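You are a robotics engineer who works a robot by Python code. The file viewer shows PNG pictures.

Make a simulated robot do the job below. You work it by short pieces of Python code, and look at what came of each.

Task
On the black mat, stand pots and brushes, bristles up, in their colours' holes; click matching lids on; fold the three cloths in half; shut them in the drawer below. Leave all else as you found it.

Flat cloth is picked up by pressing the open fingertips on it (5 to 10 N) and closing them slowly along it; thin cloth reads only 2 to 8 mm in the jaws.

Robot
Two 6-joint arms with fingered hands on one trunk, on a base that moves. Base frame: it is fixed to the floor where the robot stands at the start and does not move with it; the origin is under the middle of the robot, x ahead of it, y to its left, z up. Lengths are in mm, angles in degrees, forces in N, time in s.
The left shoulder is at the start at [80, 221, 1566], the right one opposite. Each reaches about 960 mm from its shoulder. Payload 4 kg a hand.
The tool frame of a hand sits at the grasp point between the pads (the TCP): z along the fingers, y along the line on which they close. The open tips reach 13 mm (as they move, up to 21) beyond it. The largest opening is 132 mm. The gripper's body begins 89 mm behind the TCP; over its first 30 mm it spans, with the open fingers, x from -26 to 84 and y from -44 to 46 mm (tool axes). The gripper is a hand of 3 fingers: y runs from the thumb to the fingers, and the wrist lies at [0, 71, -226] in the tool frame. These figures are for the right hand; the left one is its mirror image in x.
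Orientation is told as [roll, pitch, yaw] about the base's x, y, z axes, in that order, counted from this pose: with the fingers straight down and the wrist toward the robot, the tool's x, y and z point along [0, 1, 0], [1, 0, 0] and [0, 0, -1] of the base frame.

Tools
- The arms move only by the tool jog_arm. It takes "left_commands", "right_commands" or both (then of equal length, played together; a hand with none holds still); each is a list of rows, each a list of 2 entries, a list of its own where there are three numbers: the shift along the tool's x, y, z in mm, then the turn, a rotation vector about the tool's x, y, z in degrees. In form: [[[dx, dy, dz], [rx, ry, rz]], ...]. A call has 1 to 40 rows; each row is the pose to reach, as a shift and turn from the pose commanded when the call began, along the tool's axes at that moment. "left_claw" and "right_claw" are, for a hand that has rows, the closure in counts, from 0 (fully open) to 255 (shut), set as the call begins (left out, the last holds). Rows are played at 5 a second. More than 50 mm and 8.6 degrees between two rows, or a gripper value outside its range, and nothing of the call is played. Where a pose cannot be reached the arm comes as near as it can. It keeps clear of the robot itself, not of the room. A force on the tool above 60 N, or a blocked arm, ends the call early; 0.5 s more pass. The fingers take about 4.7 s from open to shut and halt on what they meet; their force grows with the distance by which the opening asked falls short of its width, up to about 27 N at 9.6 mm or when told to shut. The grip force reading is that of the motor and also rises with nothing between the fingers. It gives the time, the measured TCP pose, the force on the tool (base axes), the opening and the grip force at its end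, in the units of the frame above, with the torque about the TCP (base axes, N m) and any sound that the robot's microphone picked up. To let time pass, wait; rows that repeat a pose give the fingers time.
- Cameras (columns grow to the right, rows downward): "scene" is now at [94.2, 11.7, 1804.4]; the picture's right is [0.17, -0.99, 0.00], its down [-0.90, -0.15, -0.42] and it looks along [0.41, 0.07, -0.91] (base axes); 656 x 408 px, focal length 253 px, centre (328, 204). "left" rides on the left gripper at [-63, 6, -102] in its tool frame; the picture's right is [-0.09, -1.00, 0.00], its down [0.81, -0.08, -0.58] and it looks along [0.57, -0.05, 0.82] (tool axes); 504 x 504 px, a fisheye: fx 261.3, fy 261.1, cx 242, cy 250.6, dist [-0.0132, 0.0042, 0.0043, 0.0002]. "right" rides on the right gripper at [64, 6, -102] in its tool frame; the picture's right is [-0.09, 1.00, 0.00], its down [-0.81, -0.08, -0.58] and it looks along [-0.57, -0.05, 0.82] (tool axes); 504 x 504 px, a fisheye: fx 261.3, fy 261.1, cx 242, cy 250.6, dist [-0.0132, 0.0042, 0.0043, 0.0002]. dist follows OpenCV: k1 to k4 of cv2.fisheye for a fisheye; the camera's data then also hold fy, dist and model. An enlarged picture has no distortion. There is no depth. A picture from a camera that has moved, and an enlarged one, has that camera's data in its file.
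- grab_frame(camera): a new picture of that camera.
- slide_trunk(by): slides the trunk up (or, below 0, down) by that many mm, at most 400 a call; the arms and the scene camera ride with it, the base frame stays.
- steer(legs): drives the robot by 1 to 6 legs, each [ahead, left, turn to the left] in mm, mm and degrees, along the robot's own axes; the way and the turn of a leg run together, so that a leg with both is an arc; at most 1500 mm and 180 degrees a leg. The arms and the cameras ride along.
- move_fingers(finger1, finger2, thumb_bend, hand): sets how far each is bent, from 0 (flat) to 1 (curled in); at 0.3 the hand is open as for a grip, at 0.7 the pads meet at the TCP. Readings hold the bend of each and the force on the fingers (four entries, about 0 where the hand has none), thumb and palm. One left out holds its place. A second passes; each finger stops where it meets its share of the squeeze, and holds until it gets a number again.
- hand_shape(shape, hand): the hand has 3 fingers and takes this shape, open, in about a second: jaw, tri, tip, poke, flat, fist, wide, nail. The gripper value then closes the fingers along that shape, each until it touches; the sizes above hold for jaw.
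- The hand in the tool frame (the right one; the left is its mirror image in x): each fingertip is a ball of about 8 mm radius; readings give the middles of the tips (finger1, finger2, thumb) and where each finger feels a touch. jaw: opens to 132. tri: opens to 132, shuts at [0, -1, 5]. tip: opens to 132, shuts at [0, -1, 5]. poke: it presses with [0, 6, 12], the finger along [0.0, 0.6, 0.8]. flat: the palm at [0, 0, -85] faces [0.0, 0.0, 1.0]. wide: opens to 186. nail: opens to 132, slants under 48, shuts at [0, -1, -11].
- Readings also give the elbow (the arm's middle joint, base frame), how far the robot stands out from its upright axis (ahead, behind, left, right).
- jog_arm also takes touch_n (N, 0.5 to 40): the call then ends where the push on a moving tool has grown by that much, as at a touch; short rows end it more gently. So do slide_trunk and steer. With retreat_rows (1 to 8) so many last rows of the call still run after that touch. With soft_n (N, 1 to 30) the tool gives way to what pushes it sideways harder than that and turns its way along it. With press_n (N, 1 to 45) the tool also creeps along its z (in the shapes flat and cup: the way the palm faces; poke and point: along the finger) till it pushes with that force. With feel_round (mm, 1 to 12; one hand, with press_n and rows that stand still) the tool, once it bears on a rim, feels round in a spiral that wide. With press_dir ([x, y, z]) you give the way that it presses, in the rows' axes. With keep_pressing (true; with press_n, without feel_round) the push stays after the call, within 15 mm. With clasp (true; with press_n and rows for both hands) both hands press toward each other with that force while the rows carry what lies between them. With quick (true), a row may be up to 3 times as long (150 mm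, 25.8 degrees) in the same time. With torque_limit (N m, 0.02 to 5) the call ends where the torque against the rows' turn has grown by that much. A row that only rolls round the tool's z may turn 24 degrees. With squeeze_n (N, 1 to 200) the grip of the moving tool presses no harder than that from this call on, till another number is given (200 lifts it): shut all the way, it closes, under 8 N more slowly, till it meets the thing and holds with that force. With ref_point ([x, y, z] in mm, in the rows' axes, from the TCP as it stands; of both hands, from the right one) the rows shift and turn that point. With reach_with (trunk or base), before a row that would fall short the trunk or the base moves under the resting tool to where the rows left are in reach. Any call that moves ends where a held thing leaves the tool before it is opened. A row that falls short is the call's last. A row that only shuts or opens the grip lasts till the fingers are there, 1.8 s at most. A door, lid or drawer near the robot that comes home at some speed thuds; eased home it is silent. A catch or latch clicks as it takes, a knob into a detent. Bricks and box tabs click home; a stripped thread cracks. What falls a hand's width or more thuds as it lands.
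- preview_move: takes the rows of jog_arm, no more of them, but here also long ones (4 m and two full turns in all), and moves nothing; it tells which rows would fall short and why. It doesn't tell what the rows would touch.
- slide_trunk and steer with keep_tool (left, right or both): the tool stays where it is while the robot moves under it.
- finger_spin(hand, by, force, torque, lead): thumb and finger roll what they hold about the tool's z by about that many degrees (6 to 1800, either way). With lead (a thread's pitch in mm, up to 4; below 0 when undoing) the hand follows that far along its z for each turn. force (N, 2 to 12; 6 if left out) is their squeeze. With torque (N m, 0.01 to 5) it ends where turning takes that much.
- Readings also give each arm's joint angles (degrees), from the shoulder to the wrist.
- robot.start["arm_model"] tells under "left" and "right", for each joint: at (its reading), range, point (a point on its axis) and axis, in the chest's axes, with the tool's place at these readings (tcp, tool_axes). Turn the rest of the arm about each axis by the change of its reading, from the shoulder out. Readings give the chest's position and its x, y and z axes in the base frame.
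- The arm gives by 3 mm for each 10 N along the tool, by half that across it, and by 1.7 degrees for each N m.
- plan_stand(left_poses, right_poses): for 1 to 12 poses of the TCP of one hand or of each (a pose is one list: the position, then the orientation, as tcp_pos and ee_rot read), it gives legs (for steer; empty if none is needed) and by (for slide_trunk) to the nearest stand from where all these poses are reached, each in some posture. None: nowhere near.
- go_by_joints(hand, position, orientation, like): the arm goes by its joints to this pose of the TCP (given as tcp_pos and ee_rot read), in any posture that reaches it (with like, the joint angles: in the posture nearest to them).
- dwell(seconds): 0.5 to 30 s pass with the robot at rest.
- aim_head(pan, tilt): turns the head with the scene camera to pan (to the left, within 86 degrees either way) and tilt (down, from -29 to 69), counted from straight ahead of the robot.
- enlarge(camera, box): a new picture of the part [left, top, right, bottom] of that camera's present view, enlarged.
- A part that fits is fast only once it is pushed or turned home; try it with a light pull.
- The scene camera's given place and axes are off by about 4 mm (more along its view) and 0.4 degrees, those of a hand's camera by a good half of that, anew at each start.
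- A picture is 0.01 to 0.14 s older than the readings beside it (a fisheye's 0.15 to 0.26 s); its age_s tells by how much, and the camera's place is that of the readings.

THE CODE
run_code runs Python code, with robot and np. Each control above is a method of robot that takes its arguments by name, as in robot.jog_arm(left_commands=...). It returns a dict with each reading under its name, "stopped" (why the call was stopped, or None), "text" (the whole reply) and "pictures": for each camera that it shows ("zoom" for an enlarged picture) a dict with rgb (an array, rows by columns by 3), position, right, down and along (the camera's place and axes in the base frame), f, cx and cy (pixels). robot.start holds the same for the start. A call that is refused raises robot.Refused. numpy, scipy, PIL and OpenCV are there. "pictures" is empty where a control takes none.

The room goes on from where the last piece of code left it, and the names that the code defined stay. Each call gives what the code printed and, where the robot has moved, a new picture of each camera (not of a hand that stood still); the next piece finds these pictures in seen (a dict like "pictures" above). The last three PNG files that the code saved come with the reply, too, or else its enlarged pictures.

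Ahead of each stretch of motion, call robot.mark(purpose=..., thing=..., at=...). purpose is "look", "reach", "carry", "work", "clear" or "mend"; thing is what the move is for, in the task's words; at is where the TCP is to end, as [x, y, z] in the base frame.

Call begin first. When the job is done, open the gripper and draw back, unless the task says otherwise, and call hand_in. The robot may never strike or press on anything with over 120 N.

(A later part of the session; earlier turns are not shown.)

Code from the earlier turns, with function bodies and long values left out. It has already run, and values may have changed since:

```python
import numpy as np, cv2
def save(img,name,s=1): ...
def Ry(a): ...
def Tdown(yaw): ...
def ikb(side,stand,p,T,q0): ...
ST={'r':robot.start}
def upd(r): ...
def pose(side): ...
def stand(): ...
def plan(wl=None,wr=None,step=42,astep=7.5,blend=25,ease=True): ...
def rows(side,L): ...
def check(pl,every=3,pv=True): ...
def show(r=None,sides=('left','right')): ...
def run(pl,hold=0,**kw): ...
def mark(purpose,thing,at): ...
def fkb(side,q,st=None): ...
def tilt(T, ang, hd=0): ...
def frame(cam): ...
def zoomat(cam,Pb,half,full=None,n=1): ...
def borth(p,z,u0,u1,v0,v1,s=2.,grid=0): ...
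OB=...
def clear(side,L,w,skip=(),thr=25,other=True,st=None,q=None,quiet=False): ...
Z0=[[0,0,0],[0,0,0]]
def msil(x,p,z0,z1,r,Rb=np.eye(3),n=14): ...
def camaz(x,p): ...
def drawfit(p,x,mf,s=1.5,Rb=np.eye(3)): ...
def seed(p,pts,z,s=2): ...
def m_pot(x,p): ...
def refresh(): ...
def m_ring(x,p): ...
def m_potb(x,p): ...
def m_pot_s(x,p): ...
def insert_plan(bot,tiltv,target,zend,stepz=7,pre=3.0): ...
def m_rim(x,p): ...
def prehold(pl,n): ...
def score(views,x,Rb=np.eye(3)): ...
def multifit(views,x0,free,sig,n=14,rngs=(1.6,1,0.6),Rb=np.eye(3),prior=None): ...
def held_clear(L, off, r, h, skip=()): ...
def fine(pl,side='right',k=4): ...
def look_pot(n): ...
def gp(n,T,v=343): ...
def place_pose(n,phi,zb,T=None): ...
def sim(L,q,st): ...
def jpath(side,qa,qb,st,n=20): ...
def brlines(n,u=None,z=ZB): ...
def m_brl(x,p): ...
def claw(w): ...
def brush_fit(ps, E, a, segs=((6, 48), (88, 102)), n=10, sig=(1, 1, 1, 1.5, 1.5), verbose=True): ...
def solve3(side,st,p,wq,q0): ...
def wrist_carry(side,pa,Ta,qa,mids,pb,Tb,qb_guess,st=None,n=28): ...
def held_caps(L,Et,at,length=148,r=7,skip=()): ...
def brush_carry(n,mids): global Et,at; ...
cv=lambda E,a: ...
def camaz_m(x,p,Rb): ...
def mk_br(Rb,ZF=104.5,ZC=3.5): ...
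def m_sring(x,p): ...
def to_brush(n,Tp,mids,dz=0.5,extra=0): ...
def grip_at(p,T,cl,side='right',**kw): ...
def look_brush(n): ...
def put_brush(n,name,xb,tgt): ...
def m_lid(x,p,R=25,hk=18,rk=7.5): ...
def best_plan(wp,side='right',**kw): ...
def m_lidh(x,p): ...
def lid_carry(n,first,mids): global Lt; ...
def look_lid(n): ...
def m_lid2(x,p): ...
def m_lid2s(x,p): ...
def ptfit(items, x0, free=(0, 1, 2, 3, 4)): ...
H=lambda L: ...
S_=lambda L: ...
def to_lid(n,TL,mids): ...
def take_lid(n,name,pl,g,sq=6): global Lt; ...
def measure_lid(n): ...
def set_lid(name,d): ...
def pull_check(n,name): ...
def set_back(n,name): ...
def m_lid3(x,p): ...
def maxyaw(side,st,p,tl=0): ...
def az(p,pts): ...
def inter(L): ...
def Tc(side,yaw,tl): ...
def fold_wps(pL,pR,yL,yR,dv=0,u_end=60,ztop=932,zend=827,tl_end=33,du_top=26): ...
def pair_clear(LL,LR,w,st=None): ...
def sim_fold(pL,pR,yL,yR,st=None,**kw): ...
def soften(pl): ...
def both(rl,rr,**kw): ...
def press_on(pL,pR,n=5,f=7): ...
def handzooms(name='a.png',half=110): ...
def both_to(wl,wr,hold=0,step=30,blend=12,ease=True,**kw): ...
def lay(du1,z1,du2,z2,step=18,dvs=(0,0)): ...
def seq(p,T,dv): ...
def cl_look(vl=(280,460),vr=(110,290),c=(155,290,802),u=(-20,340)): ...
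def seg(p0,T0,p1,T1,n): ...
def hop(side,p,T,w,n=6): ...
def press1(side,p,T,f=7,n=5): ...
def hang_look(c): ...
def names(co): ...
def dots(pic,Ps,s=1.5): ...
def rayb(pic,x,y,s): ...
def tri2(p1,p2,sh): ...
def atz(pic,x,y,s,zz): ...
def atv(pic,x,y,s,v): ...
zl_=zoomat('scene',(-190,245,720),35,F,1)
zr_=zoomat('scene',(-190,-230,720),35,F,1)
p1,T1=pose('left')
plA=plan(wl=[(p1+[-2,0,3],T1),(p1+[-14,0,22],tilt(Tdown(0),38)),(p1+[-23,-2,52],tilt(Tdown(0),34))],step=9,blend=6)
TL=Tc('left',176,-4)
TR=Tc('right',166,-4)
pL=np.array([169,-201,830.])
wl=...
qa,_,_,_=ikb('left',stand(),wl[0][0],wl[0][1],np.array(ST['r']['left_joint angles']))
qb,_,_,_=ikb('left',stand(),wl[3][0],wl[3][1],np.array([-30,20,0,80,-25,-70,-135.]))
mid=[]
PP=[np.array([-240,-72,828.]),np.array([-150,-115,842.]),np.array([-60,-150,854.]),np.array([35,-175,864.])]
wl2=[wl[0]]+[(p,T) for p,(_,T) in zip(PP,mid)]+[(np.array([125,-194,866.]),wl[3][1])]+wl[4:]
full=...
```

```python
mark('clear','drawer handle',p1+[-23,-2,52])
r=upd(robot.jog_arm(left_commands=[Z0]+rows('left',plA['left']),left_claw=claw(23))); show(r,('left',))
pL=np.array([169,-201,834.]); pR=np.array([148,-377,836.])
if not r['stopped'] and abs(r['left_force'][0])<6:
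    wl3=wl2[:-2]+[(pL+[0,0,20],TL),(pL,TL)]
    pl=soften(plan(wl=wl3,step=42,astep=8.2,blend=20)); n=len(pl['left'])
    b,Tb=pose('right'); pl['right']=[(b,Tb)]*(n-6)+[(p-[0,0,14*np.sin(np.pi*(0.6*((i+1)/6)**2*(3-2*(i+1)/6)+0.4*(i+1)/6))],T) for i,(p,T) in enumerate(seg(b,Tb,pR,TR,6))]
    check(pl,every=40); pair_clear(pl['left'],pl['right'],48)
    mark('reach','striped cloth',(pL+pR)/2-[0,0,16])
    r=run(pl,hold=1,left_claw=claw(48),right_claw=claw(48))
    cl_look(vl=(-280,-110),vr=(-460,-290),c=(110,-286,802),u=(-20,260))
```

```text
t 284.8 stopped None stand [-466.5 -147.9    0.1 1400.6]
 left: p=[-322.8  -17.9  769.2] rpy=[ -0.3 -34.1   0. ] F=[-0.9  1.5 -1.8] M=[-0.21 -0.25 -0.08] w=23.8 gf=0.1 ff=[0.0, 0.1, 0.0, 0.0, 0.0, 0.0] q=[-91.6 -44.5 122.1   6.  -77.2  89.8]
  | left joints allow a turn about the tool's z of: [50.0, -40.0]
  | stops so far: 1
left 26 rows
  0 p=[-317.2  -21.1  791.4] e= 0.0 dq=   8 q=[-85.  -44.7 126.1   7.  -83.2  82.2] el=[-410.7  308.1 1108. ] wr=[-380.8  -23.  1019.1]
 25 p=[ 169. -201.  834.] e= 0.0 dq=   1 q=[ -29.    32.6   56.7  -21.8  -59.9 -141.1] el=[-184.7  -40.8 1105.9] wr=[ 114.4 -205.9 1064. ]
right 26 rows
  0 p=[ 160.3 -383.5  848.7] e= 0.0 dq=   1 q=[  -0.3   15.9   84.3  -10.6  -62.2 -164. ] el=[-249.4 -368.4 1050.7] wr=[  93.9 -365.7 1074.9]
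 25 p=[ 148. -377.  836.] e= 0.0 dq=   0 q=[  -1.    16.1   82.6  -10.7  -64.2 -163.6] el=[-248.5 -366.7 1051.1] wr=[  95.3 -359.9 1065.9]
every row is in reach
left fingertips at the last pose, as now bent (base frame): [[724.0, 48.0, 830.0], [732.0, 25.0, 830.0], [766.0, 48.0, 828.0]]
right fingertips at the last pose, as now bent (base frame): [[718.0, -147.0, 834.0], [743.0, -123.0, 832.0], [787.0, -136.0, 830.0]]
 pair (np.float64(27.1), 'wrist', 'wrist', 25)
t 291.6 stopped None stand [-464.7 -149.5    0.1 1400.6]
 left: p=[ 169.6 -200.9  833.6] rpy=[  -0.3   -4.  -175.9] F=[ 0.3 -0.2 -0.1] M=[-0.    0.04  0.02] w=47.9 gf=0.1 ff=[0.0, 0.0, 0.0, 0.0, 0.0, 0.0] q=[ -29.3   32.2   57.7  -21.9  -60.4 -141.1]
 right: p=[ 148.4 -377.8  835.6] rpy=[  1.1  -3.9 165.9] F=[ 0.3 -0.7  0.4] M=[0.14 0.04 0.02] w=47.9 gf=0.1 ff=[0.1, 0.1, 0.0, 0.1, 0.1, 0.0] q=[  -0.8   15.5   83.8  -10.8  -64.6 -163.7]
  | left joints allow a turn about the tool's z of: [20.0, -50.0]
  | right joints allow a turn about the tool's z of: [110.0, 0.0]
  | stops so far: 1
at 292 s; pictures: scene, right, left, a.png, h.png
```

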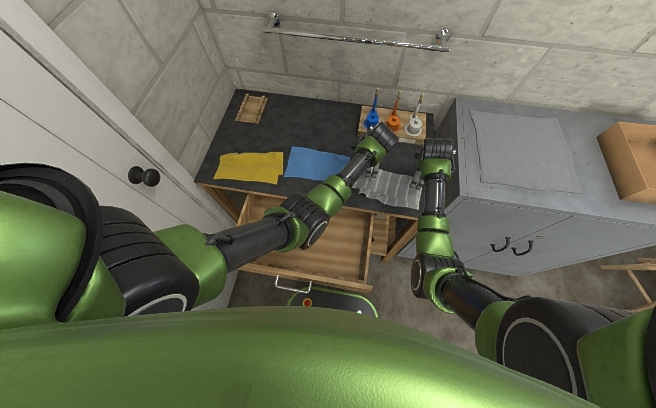

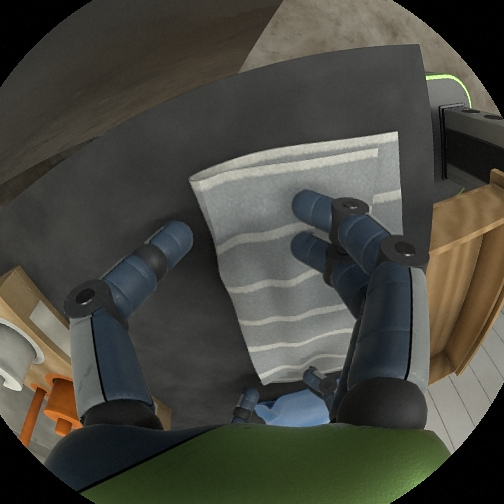

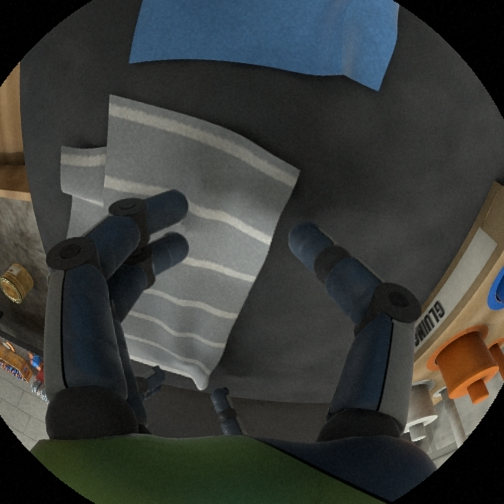

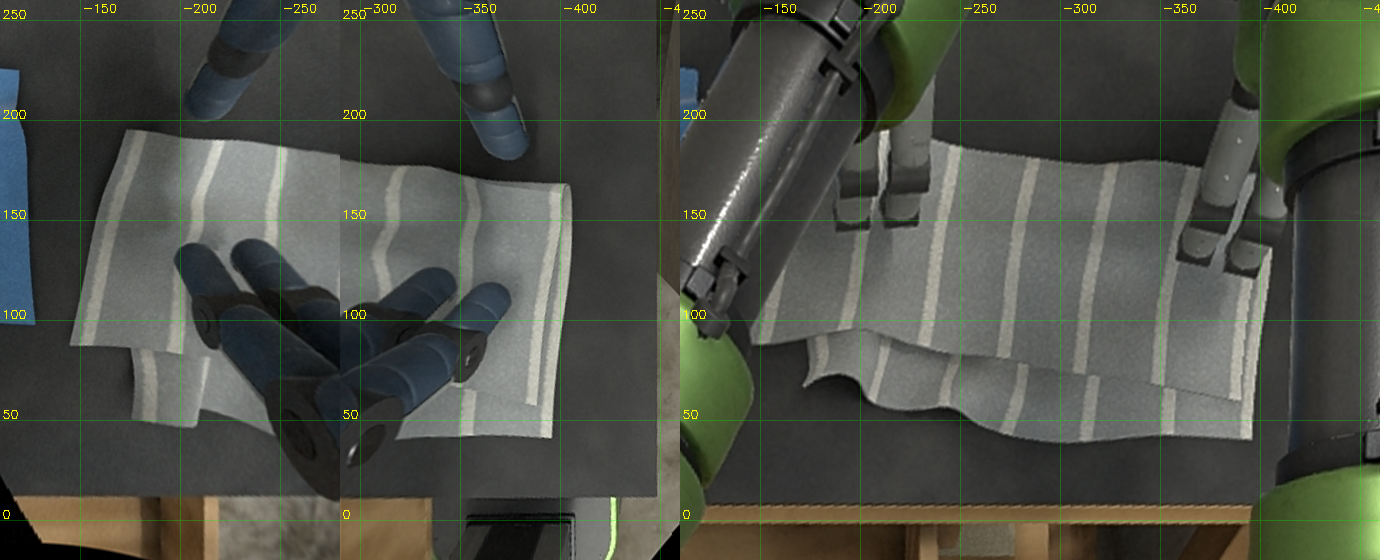

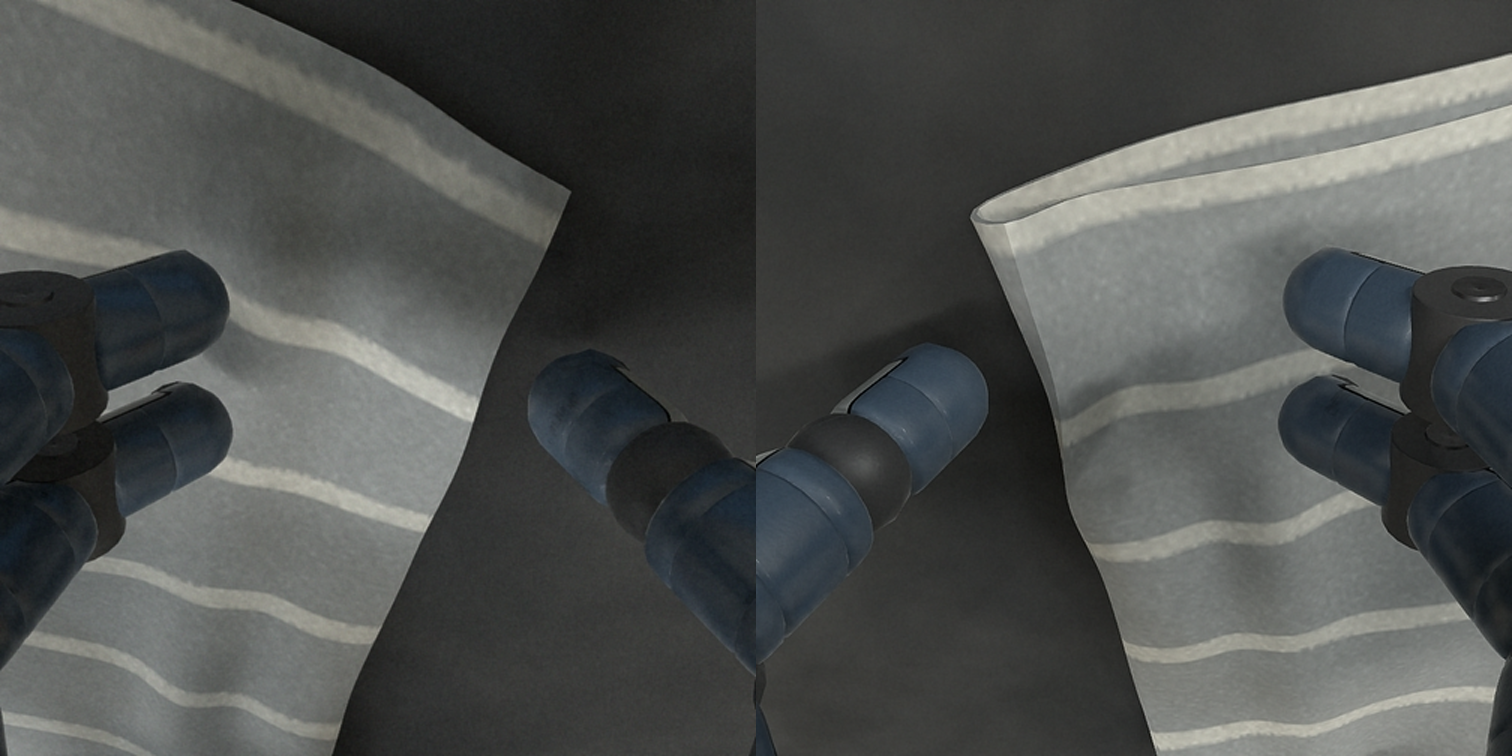

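```python
mark('work','striped cloth',np.array([158,-289,816.]))
r=press_on(np.array([168.5,-201,0]),np.array([148,-377.5,0]),n=7,f=6); print(r['left_fingertips'],r['right_fingertips'])
handzooms('h.png',110)
```

```text
t 293.5 stopped None stand [-464.7 -149.5    0.1 1400.6]
 left: p=[ 167.5 -200.8  816.9] rpy=[  -0.4   -4.1 -175.9] F=[0.2 0.2 0.9] M=[-0.02  0.06  0.02] w=47.9 gf=0.0 ff=[0.1, 0.0, 0.0, 0.0, 0.1, 0.1] q=[ -29.4   32.3   54.7  -22.6  -57.9 -139.8]
 right: p=[ 146.6 -377.7  819.8] rpy=[  1.1  -4.  165.9] F=[ 0.3 -0.5 -0.2] M=[0.09 0.03 0.03] w=47.9 gf=0.0 ff=[0.0, 0.0, 0.0, 0.0, 0.1, 0.0] q=[  -0.8   15.2   81.6  -11.   -62.2 -163.1]
  | left joints allow a turn about the tool's z of: [20.0, -50.0]
  | right joints allow a turn about the tool's z of: [130.0, 0.0]
  | stops so far: 1
[[-12.5, 31.3, 4.4], [11.6, 31.9, 4.9], [-0.4, -33.4, 4.0]] [[12.1, 31.5, 5.6], [-11.9, 32.4, 5.1], [0.5, -32.7, 3.1]]
at 293 s; pictures: scene, right, left, h.png
```

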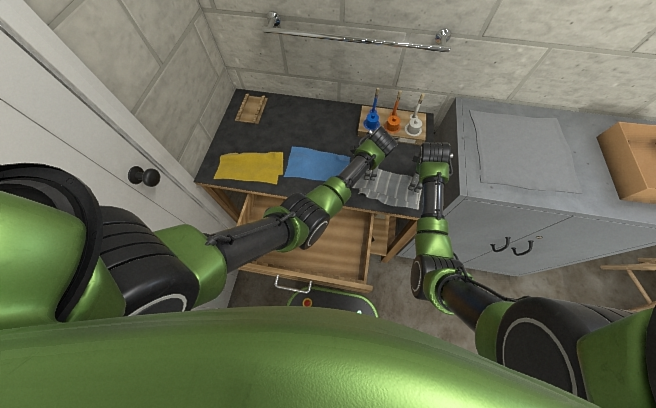

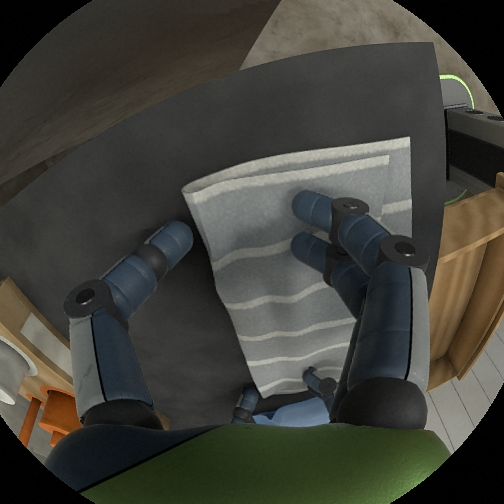

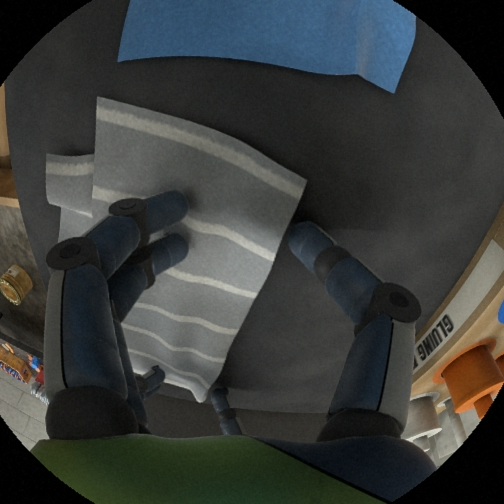

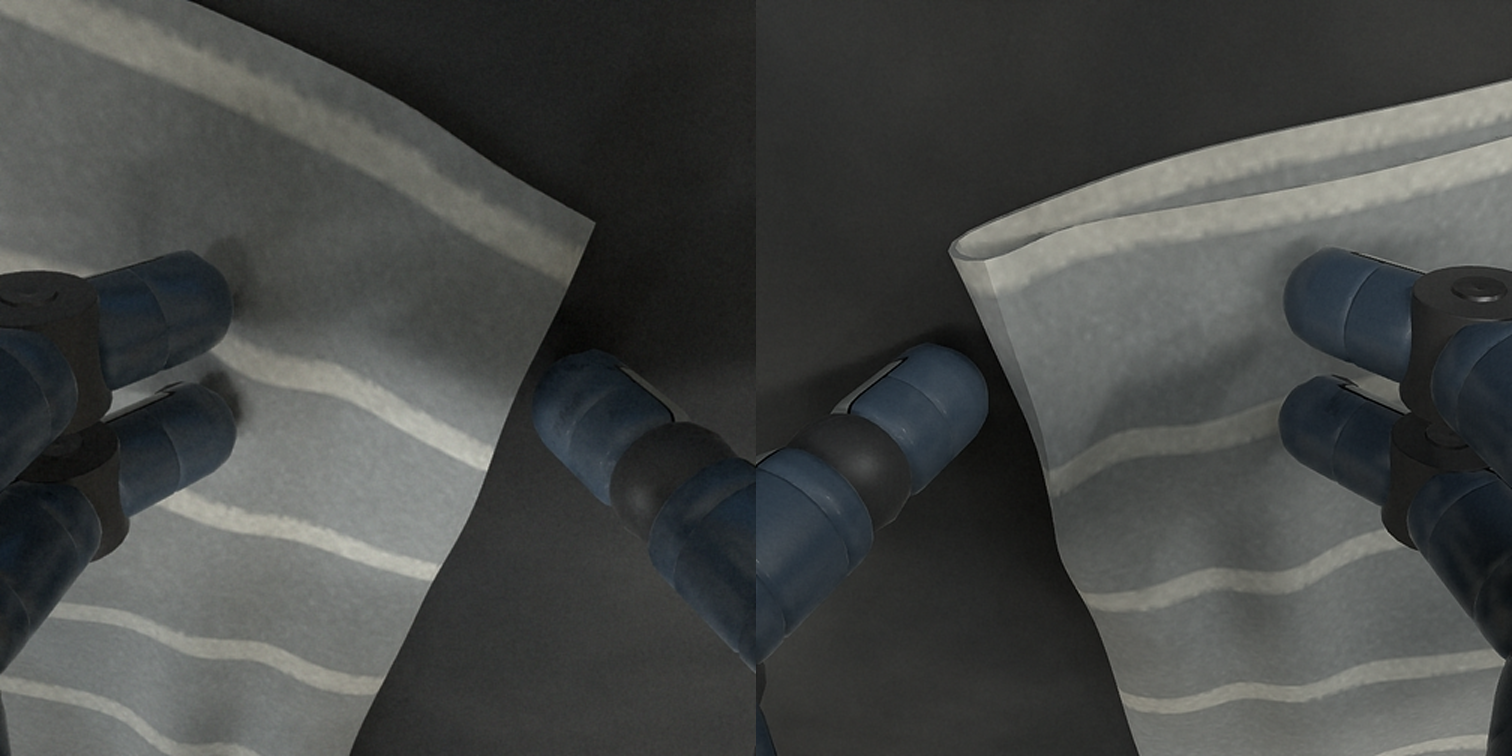

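```python
r=both([Z0]*4,[Z0]*4,press_n=5); print(r['left_fingertips'],r['right_fingertips'])
```

```text
t 294.6 stopped None stand [-466.  -149.3    0.1 1400.8]
 left: p=[ 167.3 -200.6  815.8] rpy=[  -0.3   -3.8 -175.9] F=[0.1 0.3 4. ] M=[-0.02 -0.05  0.02] w=48.2 gf=0.2 ff=[0.0, 0.0, 0.0, 0.0, 3.4, 0.0] q=[ -29.4   32.3   54.4  -22.9  -57.4 -139.5]
 right: p=[ 146.6 -377.6  816.6] rpy=[  1.1  -3.6 165.9] F=[-0.1 -1.4  5.5] M=[ 0.06 -0.13  0.  ] w=47.9 gf=0.1 ff=[0.0, 0.0, 0.0, 0.0, 5.3, 0.1] q=[  -0.8   15.1   81.1  -11.3  -61.2 -162.8]
  | left_touch: [-, -, [2.8, -35.0, 14.2]]
  | right_touch: [-, -, [-4.8, -34.8, 13.8]]
  | left joints allow a turn about the tool's z of: [20.0, -50.0]
  | right joints allow a turn about the tool's z of: [340.0, 0.0]
  | stops so far: 1
[[-12.5, 31.3, 4.4], [11.6, 31.9, 4.9], [-0.4, -33.4, 4.0]] [[12.1, 31.5, 5.6], [-11.9, 32.4, 5.1], [0.5, -32.7, 3.1]]
at 295 s; pictures: scene, right
```

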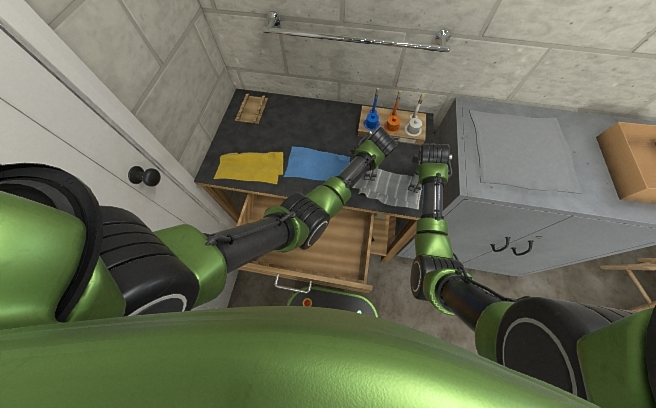

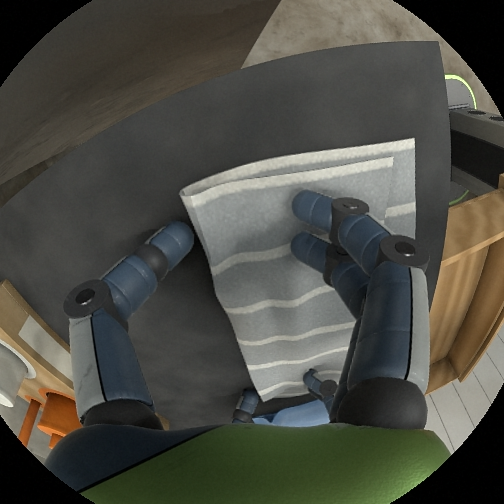

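```python
def scoop(side,back,n=14,m=7):
    p0,T0=pose(side); d=T0[:,1].copy(); d[2]=0; d/=np.linalg.norm(d)
    return [[(T0.T@(d*back*min((i+1)/m,1))).tolist(),[0,0,0]] for i in range(n)]
r=both(scoop('left',14),scoop('right',10),press_n=5,left_claw=255,right_claw=255); print(r['left_fingertips'],r['right_fingertips'])
cl_look(vl=(-280,-110),vr=(-460,-290),c=(110,-286,802),u=(-20,260))
```

```text
t 297.8 stopped None stand [-466.1 -149.     0.1 1400.7]
 left: p=[ 152.9 -201.7  816. ] rpy=[  -0.3   -3.9 -175.9] F=[ 1.8 -1.2  3.2] M=[0.01 0.12 0.03] w=0.0 gf=27.0 ff=[0.0, 0.0, 0.0, 0.1, 0.0, 0.1] q=[ -30.2   29.9   58.5  -22.8  -59.3 -139.5]
 right: p=[ 135.6 -374.8  815.4] rpy=[  1.1  -3.9 165.9] F=[-0.9  1.9  5.1] M=[0.02 0.06 0.02] w=9.2 gf=27.3 ff=[0.0, 0.0, 0.1, 0.0, 0.0, 0.1] q=[  -1.2   13.5   83.   -11.3  -62.  -162.7]
  | left joints allow a turn about the tool's z of: [20.0, -60.0]
  | right joints allow a turn about the tool's z of: [120.0, 0.0]
  | stops so far: 1
[[-11.5, 3.0, 4.1], [11.7, 1.6, 6.1], [0.1, -12.3, 4.6]] [[12.5, -5.0, 1.9], [-11.5, -6.5, 1.7], [0.1, -19.6, 0.8]]
at 298 s; pictures: scene, right, left, a.png, h.png
```

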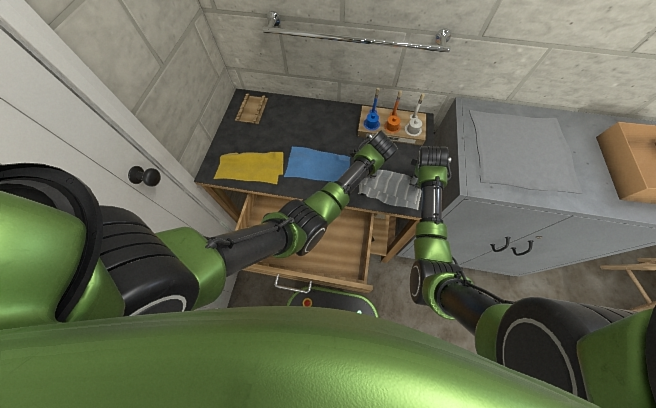

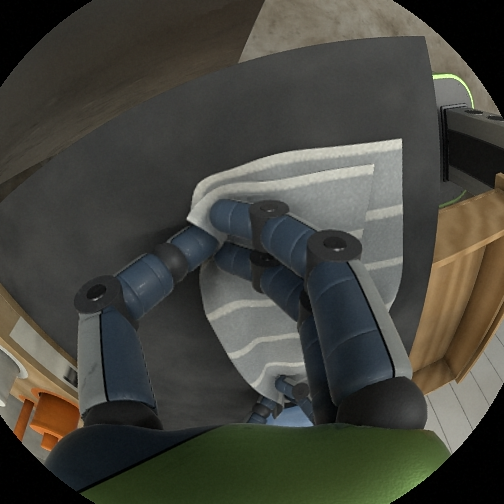

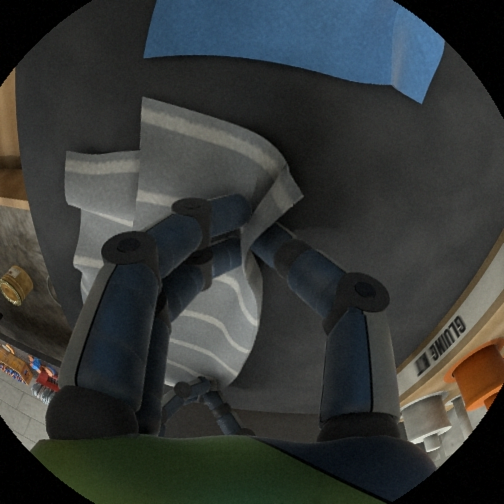

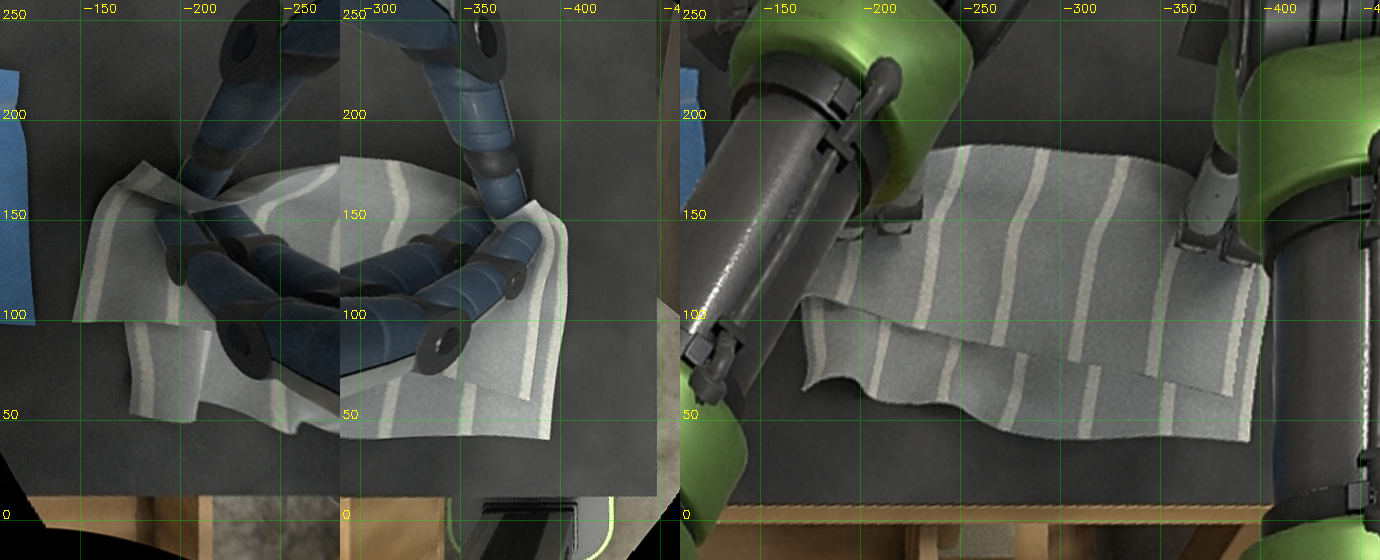

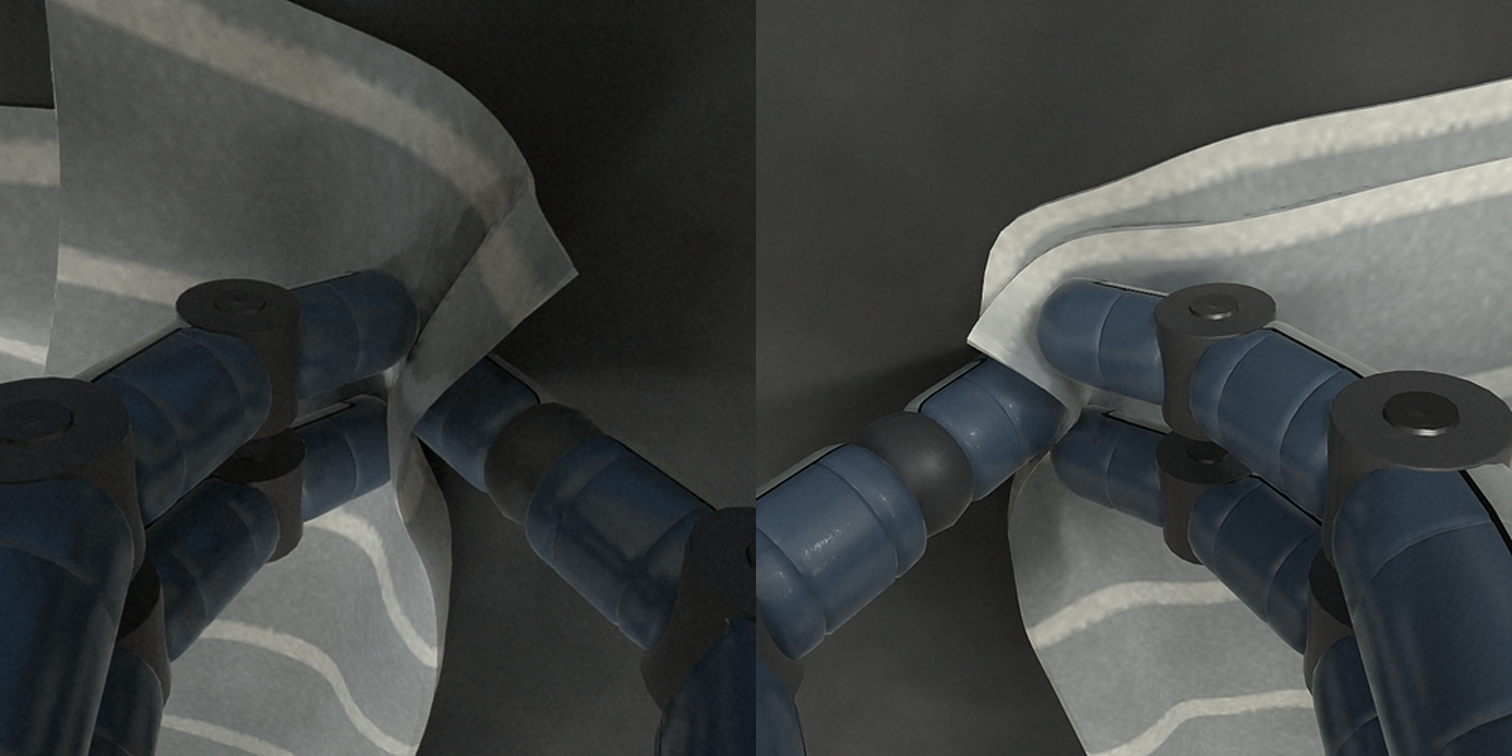

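```python
(a,Ta),(b,Tb)=pose('left'),pose('right')
def pinch_pt(side):
    p,T=pose(side); f=np.array(ST['r'][side+'_fingertips']); y=(f[0,1]+f[1,1])/4+f[2,1]/2; return p+T@np.array([0,y,4]),y
(ql,yl),(qr,yr)=pinch_pt('left'),pinch_pt('right'); print(ql,qr,np.linalg.norm(ql-qr),yl,yr)
TL=Tc('left',178,0); TR=Tc('right',174,0)
def two(Q,dist):
    wl=[(np.array(q,float)+[0,dist/2,0]-TL@np.array([0,yl,0]),TL) for q in Q]; wr=[(np.array(q,float)-[0,dist/2,0]-TR@np.array([0,yr,0]),TR) for q in Q]
    return wl,wr
Q1=[(110,-280,890),(30,-235,940),(-150,-135,938),(-270,-108,928),(-292,-108,885)]
wl,wr=two(Q1,176)
wl=[(a+[-2,0,22],None)]+wl; wr=[(b+[0,0,22],None)]+wr
pl1=plan(wl=wl,wr=wr,step=28,blend=30)
check(pl1,every=3)
for s in ('left','right'): clear(s,pl1[s],8,skip=('mat',),other=False,thr=40)
pair_clear(pl1['left'],pl1['right'],8)
Q2=[(-292,-108,885),(-268,-108,850),(-215,-108,812),(-140,-108,742),(-75,-108,705)]
wl,wr=two(Q2,176)
for s,L in (('left',wl),('right',wr)): clear(s,L,30,other=False,thr=40)
pair_clear(wl,wr,8)
```

```text
[ 157.6 -201.4  811.7] [ 147.6 -377.8  810.5] 176.74697573823937 -5.0 -12.675
left 22 rows
  0 p=[ 150.9 -201.6  830.8] e= 0.0 dq=   3 q=[ -29.9   29.2   61.8  -22.1  -61.7 -140.8] el=[-201.7  -36.3 1092.5] wr=[  95.6 -206.6 1060.6]
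  3 p=[  99.3 -187.9  892. ] e= 0.0 dq=   8 q=[ -32.1   18.5   87.8  -21.9  -73.1 -145.7] el=[-257.6  -10.9 1057.7] wr=[  29.7 -190.5 1117.9]
  6 p=[  36.6 -153.7  931.7] e= 0.0 dq=   6 q=[ -32.7    9.4  107.2  -21.5  -82.6 -149.2] el=[-305.7   17.9 1037.5] wr=[ -34.1 -156.1 1157.3]
  9 p=[ -34.1 -114.3  939.3] e= 0.0 dq=   4 q=[ -33.5   -1.8  122.   -21.8  -86.2 -149.8] el=[-367.1   56.8 1025.2] wr=[-104.8 -116.8 1164.9]
 12 p=[-105.7  -74.6  938.5] e= 0.0 dq=   4 q=[ -34.9  -14.5  134.   -22.6  -86.  -148.4] el=[-435.9  103.8 1028.6] wr=[-176.4  -77.  1164.1]
 15 p=[-180.2  -41.5  935.9] e= 0.0 dq=   5 q=[ -39.8  -28.8  143.2  -25.4  -83.2 -142.4] el=[-502.1  165.3 1054. ] wr=[-250.9  -44.  1161.5]
 18 p=[-259.6  -23.8  927.5] e= 4.8 dq=   9 q=[ -59.7  -42.   147.   -34.9  -84.8 -121.5] el=[-501.8  263.3 1097.1] wr=[-329.8  -30.2 1149. ]
 21 p=[-297.   -20.2  885. ] e= 0.0 dq=   3 q=[ -77.2  -46.9  142.1  -39.1  -87.1 -101.7] el=[-444.2  312.8 1117.4] wr=[-367.7  -22.6 1110.6]
right 22 rows
  0 p=[ 134.9 -374.6  830.2] e= 0.0 dq=   2 q=[  -1.5   13.8   84.7  -11.1  -64.1 -163.1] el=[-261.6 -366.9 1046. ] wr=[  82.1 -357.2 1060. ]
  3 p=[  88.5 -361.   894.1] e= 0.0 dq=   6 q=[  -2.4    5.7  105.4   -6.   -71.8 -171.3] el=[-313.2 -367.3 1031.6] wr=[  19.  -353.1 1120. ]
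  6 p=[  26.2 -326.7  932.9] e= 0.0 dq=   5 q=[  -8.4   -1.1  120.1   -9.4  -80.1 -167.2] el=[-357.9 -366.  1025.2] wr=[ -44.1 -319.3 1158.5]
  9 p=[ -44.  -287.5  939.3] e= 0.0 dq=   4 q=[ -18.2   -9.7  130.   -15.4  -83.2 -159.1] el=[-412.8 -378.7 1024.7] wr=[-114.4 -280.2 1164.9]
 12 p=[-115.  -248.1  938.5] e= 0.0 dq=   5 q=[ -32.5  -17.5  136.4  -23.7  -86.1 -146.8] el=[-452.8 -412.  1031.6] wr=[-185.3 -240.7 1164.2]
 15 p=[-189.  -215.8  935.8] e= 0.0 dq=   7 q=[ -51.4  -23.6  140.2  -32.8  -92.  -131. ] el=[-460.  -461.  1041.8] wr=[-259.3 -208.4 1161.4]
 18 p=[-267.7 -198.3  927.3] e= 0.0 dq=   8 q=[ -74.3  -27.9  141.3  -40.3 -101.9 -112.4] el=[-426.5 -507.6 1051.6] wr=[-338.  -190.9 1153. ]
 21 p=[-304.6 -194.7  885. ] e= 0.0 dq=   2 q=[ -85.7  -30.3  135.4  -41.1 -102.7  -98.5] el=[-399.5 -526.4 1057.6] wr=[-374.9 -187.3 1110.6]
left hand would fall short: row 19 (row 19: joint 3 at its end (1 is at the shoulder); short by 28.0 mm and 0.0 degrees; another posture of the arm reaches the last pose; with reach_with the robot looks for a place from which the rows are in reach)
left fingertips at the last pose, as now bent (base frame): [[247.0, 130.0, 879.0], [254.0, 107.0, 878.0], [265.0, 122.0, 879.0]]
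right fingertips at the last pose, as now bent (base frame): [[291.0, -67.0, 881.0], [289.0, -43.0, 882.0], [304.0, -53.0, 882.0]]
 left n=22 ikerr=4.8 qmin=[ -77.  -47.   62.  -39.  -87. -150.] qmax=[ -30.   29.  147.  -22.  -62. -102.] dq=10 {}
 right n=22 ikerr=0.0 qmin=[ -86.  -30.   85.  -41. -104. -171.] qmax=[ -2.  14. 142.  -6. -64. -99.] dq=8 {}
 pair (np.float64(23.0), 'wrist', 'wrist', 0)
 left n=5 ikerr=0.0 qmin=[ -77.  -47.   96.  -39.  -87. -146.] qmax=[ -22.  -17.  142.  -22.  -44. -102.] dq=21 {'mat': (20.9, 'fing', 4), 'dfront': (24.2, 'tip', 2), 'dwF': (39.0, 'fing', 3)}
 right n=5 ikerr=0.0 qmin=[ -86.  -30.   92.  -41. -103. -122.] qmax=[-38. -11. 135. -34. -54. -99.] dq=17 {'dwR': (22.8, 'tip', 3), 'dfront': (24.0, 'tip', 2), 'mat': (27.6, 'fing', 4), 'dwF': (32.2, 'fing', 3)}
 pair (np.float64(36.8), 'wrist', 'wrist', 4)
at 298 s; pictures: scene
```

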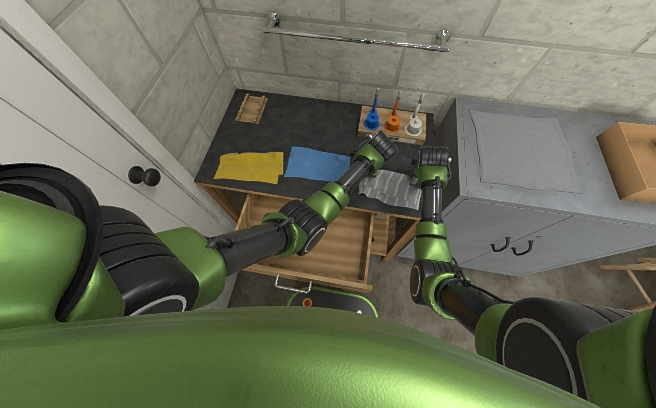

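```python
Q1=[(110,-280,890),(30,-235,938),(-150,-140,922),(-272,-110,910),(-294,-110,878)]
wl,wr=two(Q1,176); TR0=Tc('right',166,-2)
wr[0]=(wr[0][0]+[0,3,0],TR0); wr[1]=(wr[1][0]+[0,1,0],Tc('right',170,0))
wl=[(a+[-2,0,22],None)]+wl; wr=[(b+[0,0,22],None)]+wr
pl1=plan(wl=wl,wr=wr,step=28,blend=30)
pv=robot.preview_move(left_commands=rows('left',pl1['left']),right_commands=rows('right',pl1['right'])); print(pv['text'][:200])
for s in ('left','right'): clear(s,pl1[s],8,skip=('mat',),other=False,thr=40)
if 'every row is in reach' in pv['text']:
    mark('carry','striped cloth',np.array([-80,-108,705.]))
    r=run(pl1,hold=1); print(r['left_fingertips'],r['right_fingertips'])
    hang_look((-280,-110,820))
```

```text
every row is in reach
left fingertips at the last pose, as now bent (base frame): [[246.0, 128.0, 872.0], [253.0, 105.0, 871.0], [263.0, 120.0, 872.0]]
right fingertips at the last pose, as now bent (
 left n=22 ikerr=0.0 qmin=[ -79.  -47.   62.  -39.  -87. -150.] qmax=[ -30.   29.  145.  -22.  -62. -100.] dq=10 {}
 right n=22 ikerr=0.0 qmin=[ -86.  -31.   85.  -41. -102. -163.] qmax=[ -2.  14. 139. -11. -64. -97.] dq=8 {}
t 303.5 stopped None stand [-468.3 -148.1    0.1 1400.6]
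 left: p=[-298.6  -21.5  877.6] rpy=[  -0.1   -0.1 -177.9] F=[ 0.5 -1.3  0.4] M=[0.   0.1  0.03] w=0.0 gf=26.7 ff=[0.1, 0.0, 0.1, 0.0, 0.0, 0.0] q=[ -78.2  -46.2  140.8  -39.2  -87.2 -100.8]
 right: p=[-306.4 -197.7  877.1] rpy=[ -0.2   0.  174.1] F=[0.5 1.1 0.1] M=[0.04 0.09 0.05] w=8.2 gf=27.1 ff=[0.0, 0.0, 0.0, 0.1, 0.1, 0.0] q=[ -86.4  -31.6  134.8  -41.  -101.6  -96.6]
  | left joints allow a turn about the tool's z of: [40.0, -40.0]
  | right joints allow a turn about the tool's z of: [20.0, -60.0]
  | stops so far: 1
[[-11.5, 3.0, 4.1], [11.7, 1.6, 6.1], [-0.4, -10.6, 3.7]] [[11.5, -7.2, 2.1], [-11.5, -6.5, 1.7], [-0.7, -18.5, 0.8]]
at 304 s; pictures: scene, right, left, a.png, h.png
```

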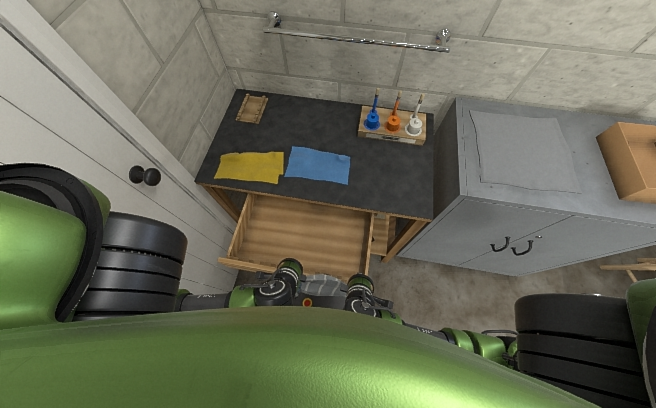

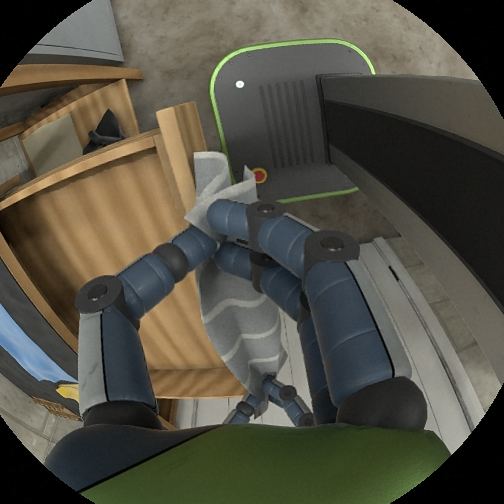

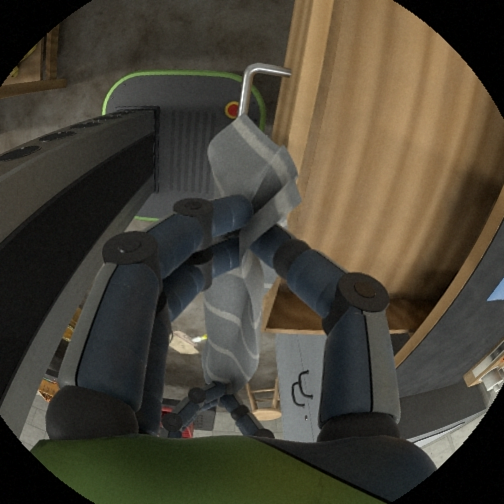

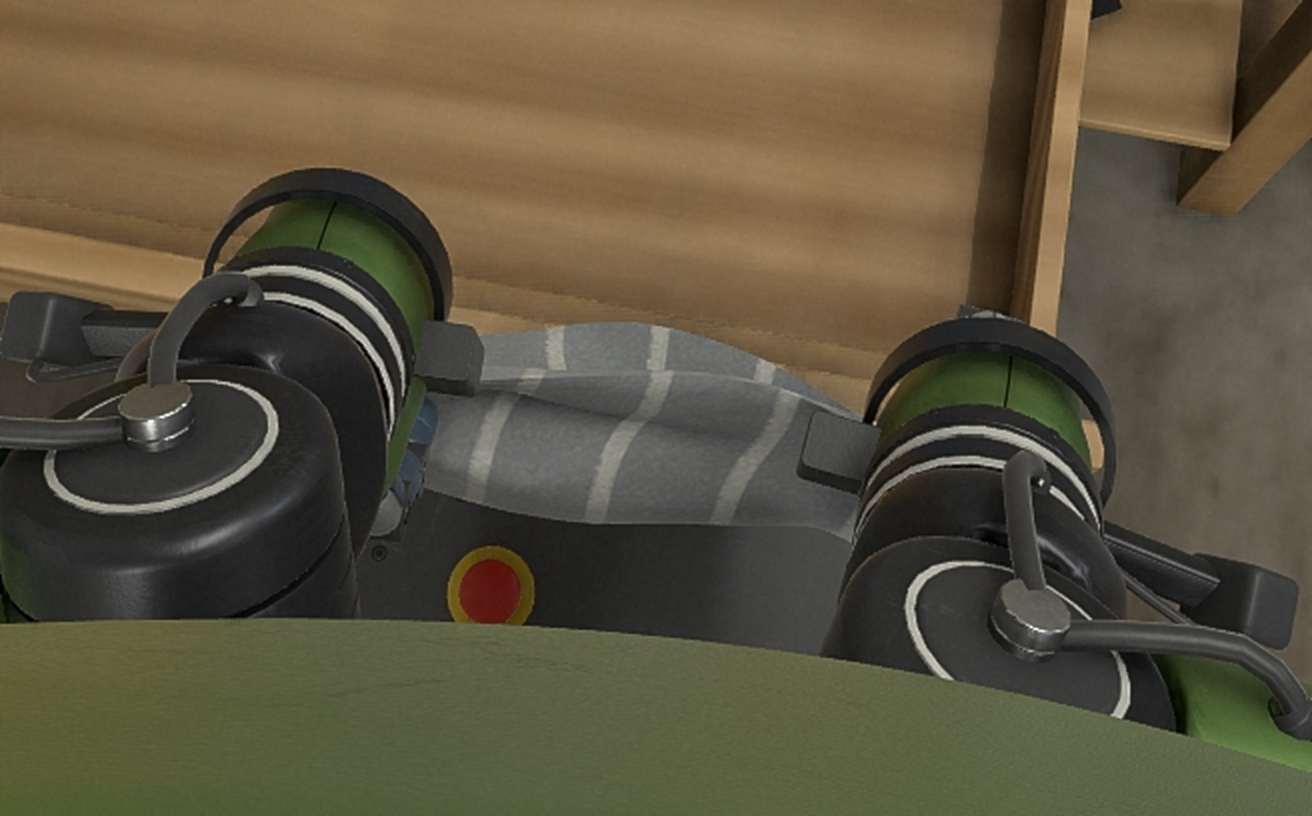

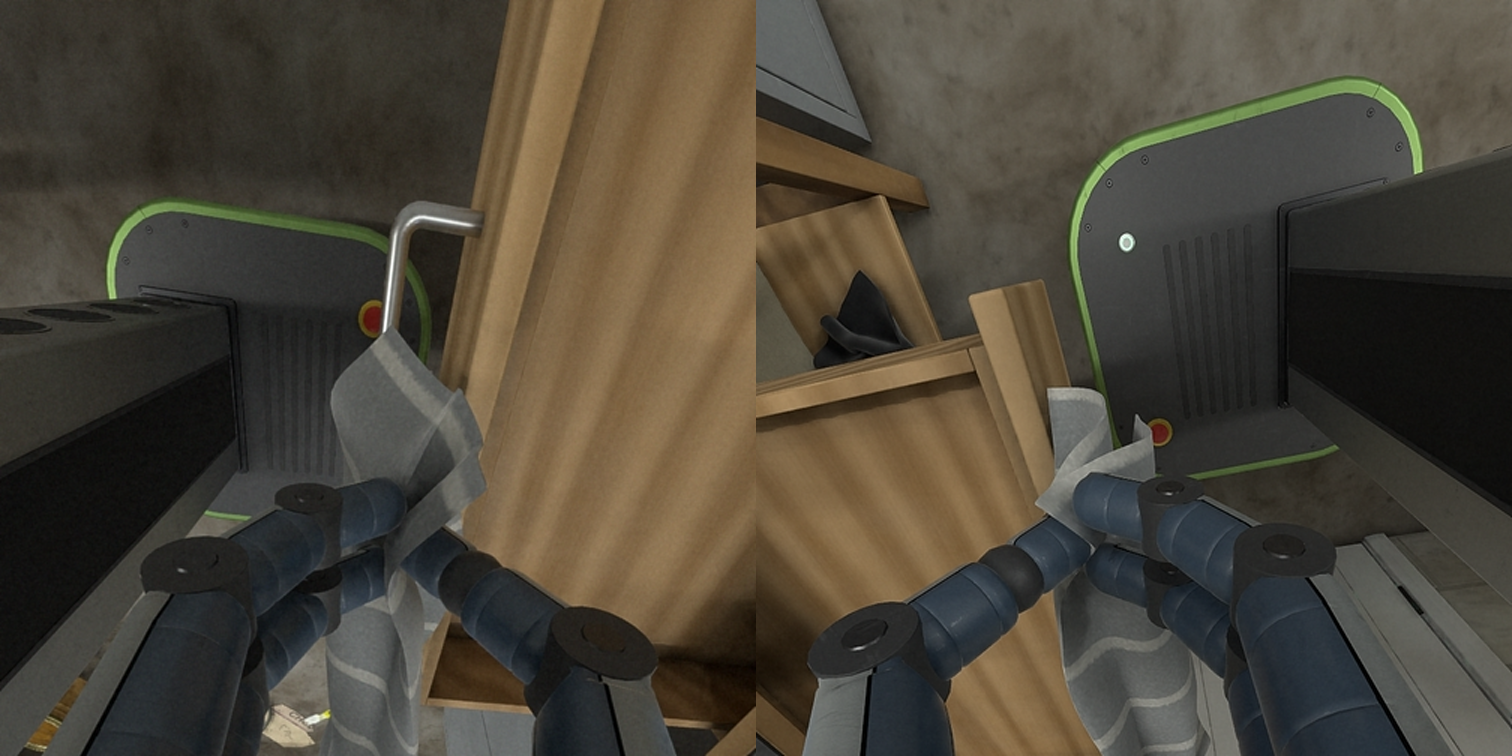

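```python
Q2=[(-302,-110,850),(-294,-110,822),(-260,-110,808),(-212,-110,792),(-150,-110,742),(-78,-110,706)]
wl,wr=two(Q2,178)
pl2=plan(wl=wl,wr=wr,step=17,blend=18)
pv=robot.preview_move(left_commands=rows('left',pl2['left']),right_commands=rows('right',pl2['right'])); print(pv['text'][:100])
for s in ('left','right'): clear(s,pl2[s],8,other=False,thr=30)
def dr_look(vl,vr,z=684,u=(-260,20)):
    ims=[]
    for s,(v0,v1) in (('left',vl),('right',vr)):
        Fh=frame(s); ims.append(borth(Fh,z,u[0],u[1],v0,v1,2.0,50))
    F=frame('scene'); zz=zoomat('scene',(-130,(vr[0]+vl[1])/2,690),90,F,1)
    ims.append(borth(zz,z,u[0],u[1],vr[0],vl[1],2.0,50))
    save(np.hstack(ims),'a.png'); handzooms('h.png',130)
if 'every row is in reach' in pv['text']:
    r=run(pl2,hold=1); print(r['left_fingertips'],r['right_fingertips'])
    dr_look((-100,80),(-260,-100))
```

```text
every row is in reach
left fingertips at the last pose, as now bent (base frame): [[457.0, 173.0, 70
 left n=20 ikerr=0.0 qmin=[ -80.  -46.   96.  -40.  -86. -145.] qmax=[-22. -17. 139. -22. -44. -95.] dq=7 {'dfront': (10.2, 'tip', 8), 'dwF': (19.6, 'tip', 9), 'mat': (25.3, 'fing', 19)}
 right n=20 ikerr=0.0 qmin=[ -87.  -32.   92.  -41. -100. -122.] qmax=[-38. -12. 133. -33. -54. -92.] dq=5 {'dfront': (5.3, 'tip', 8), 'dwF': (15.5, 'tip', 10), 'dwR': (18.8, 'tip', 13)}
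t 308.1 stopped None stand [-467.4 -148.3    0.1 1400.7]
 left: p=[-82.6 -22.1 705.3] rpy=[   0.    -0.3 -177.9] F=[-0.5 -1.3  0.7] M=[ 0.   -0.04  0.02] w=0.0 gf=27.7 ff=[0.0, 0.0, 0.0, 0.0, 0.0, 0.1] q=[ -22.7  -17.    96.5  -22.2  -44.6 -144.6]
 right: p=[ -90.3 -198.1  705.3] rpy=[ -0.1   0.  174.1] F=[-0.6  1.1  0.6] M=[ 0.03 -0.05  0.05] w=8.2 gf=27.0 ff=[0.0, 0.1, 0.0, 0.1, 0.1, 0.0] q=[ -37.8  -12.4   92.7  -33.3  -54.1 -122.4]
  | left joints allow a turn about the tool's z of: [10.0, -120.0]
  | right joints allow a turn about the tool's z of: [110.0, -30.0]
  | stops so far: 1
[[-11.5, 3.0, 4.1], [11.7, 1.6, 6.1], [-0.4, -10.6, 3.7]] [[11.5, -7.2, 2.1], [-11.5, -6.5, 1.7], [-0.7, -18.5, 0.8]]
at 308 s; pictures: scene, right, left, a.png, h.png
```

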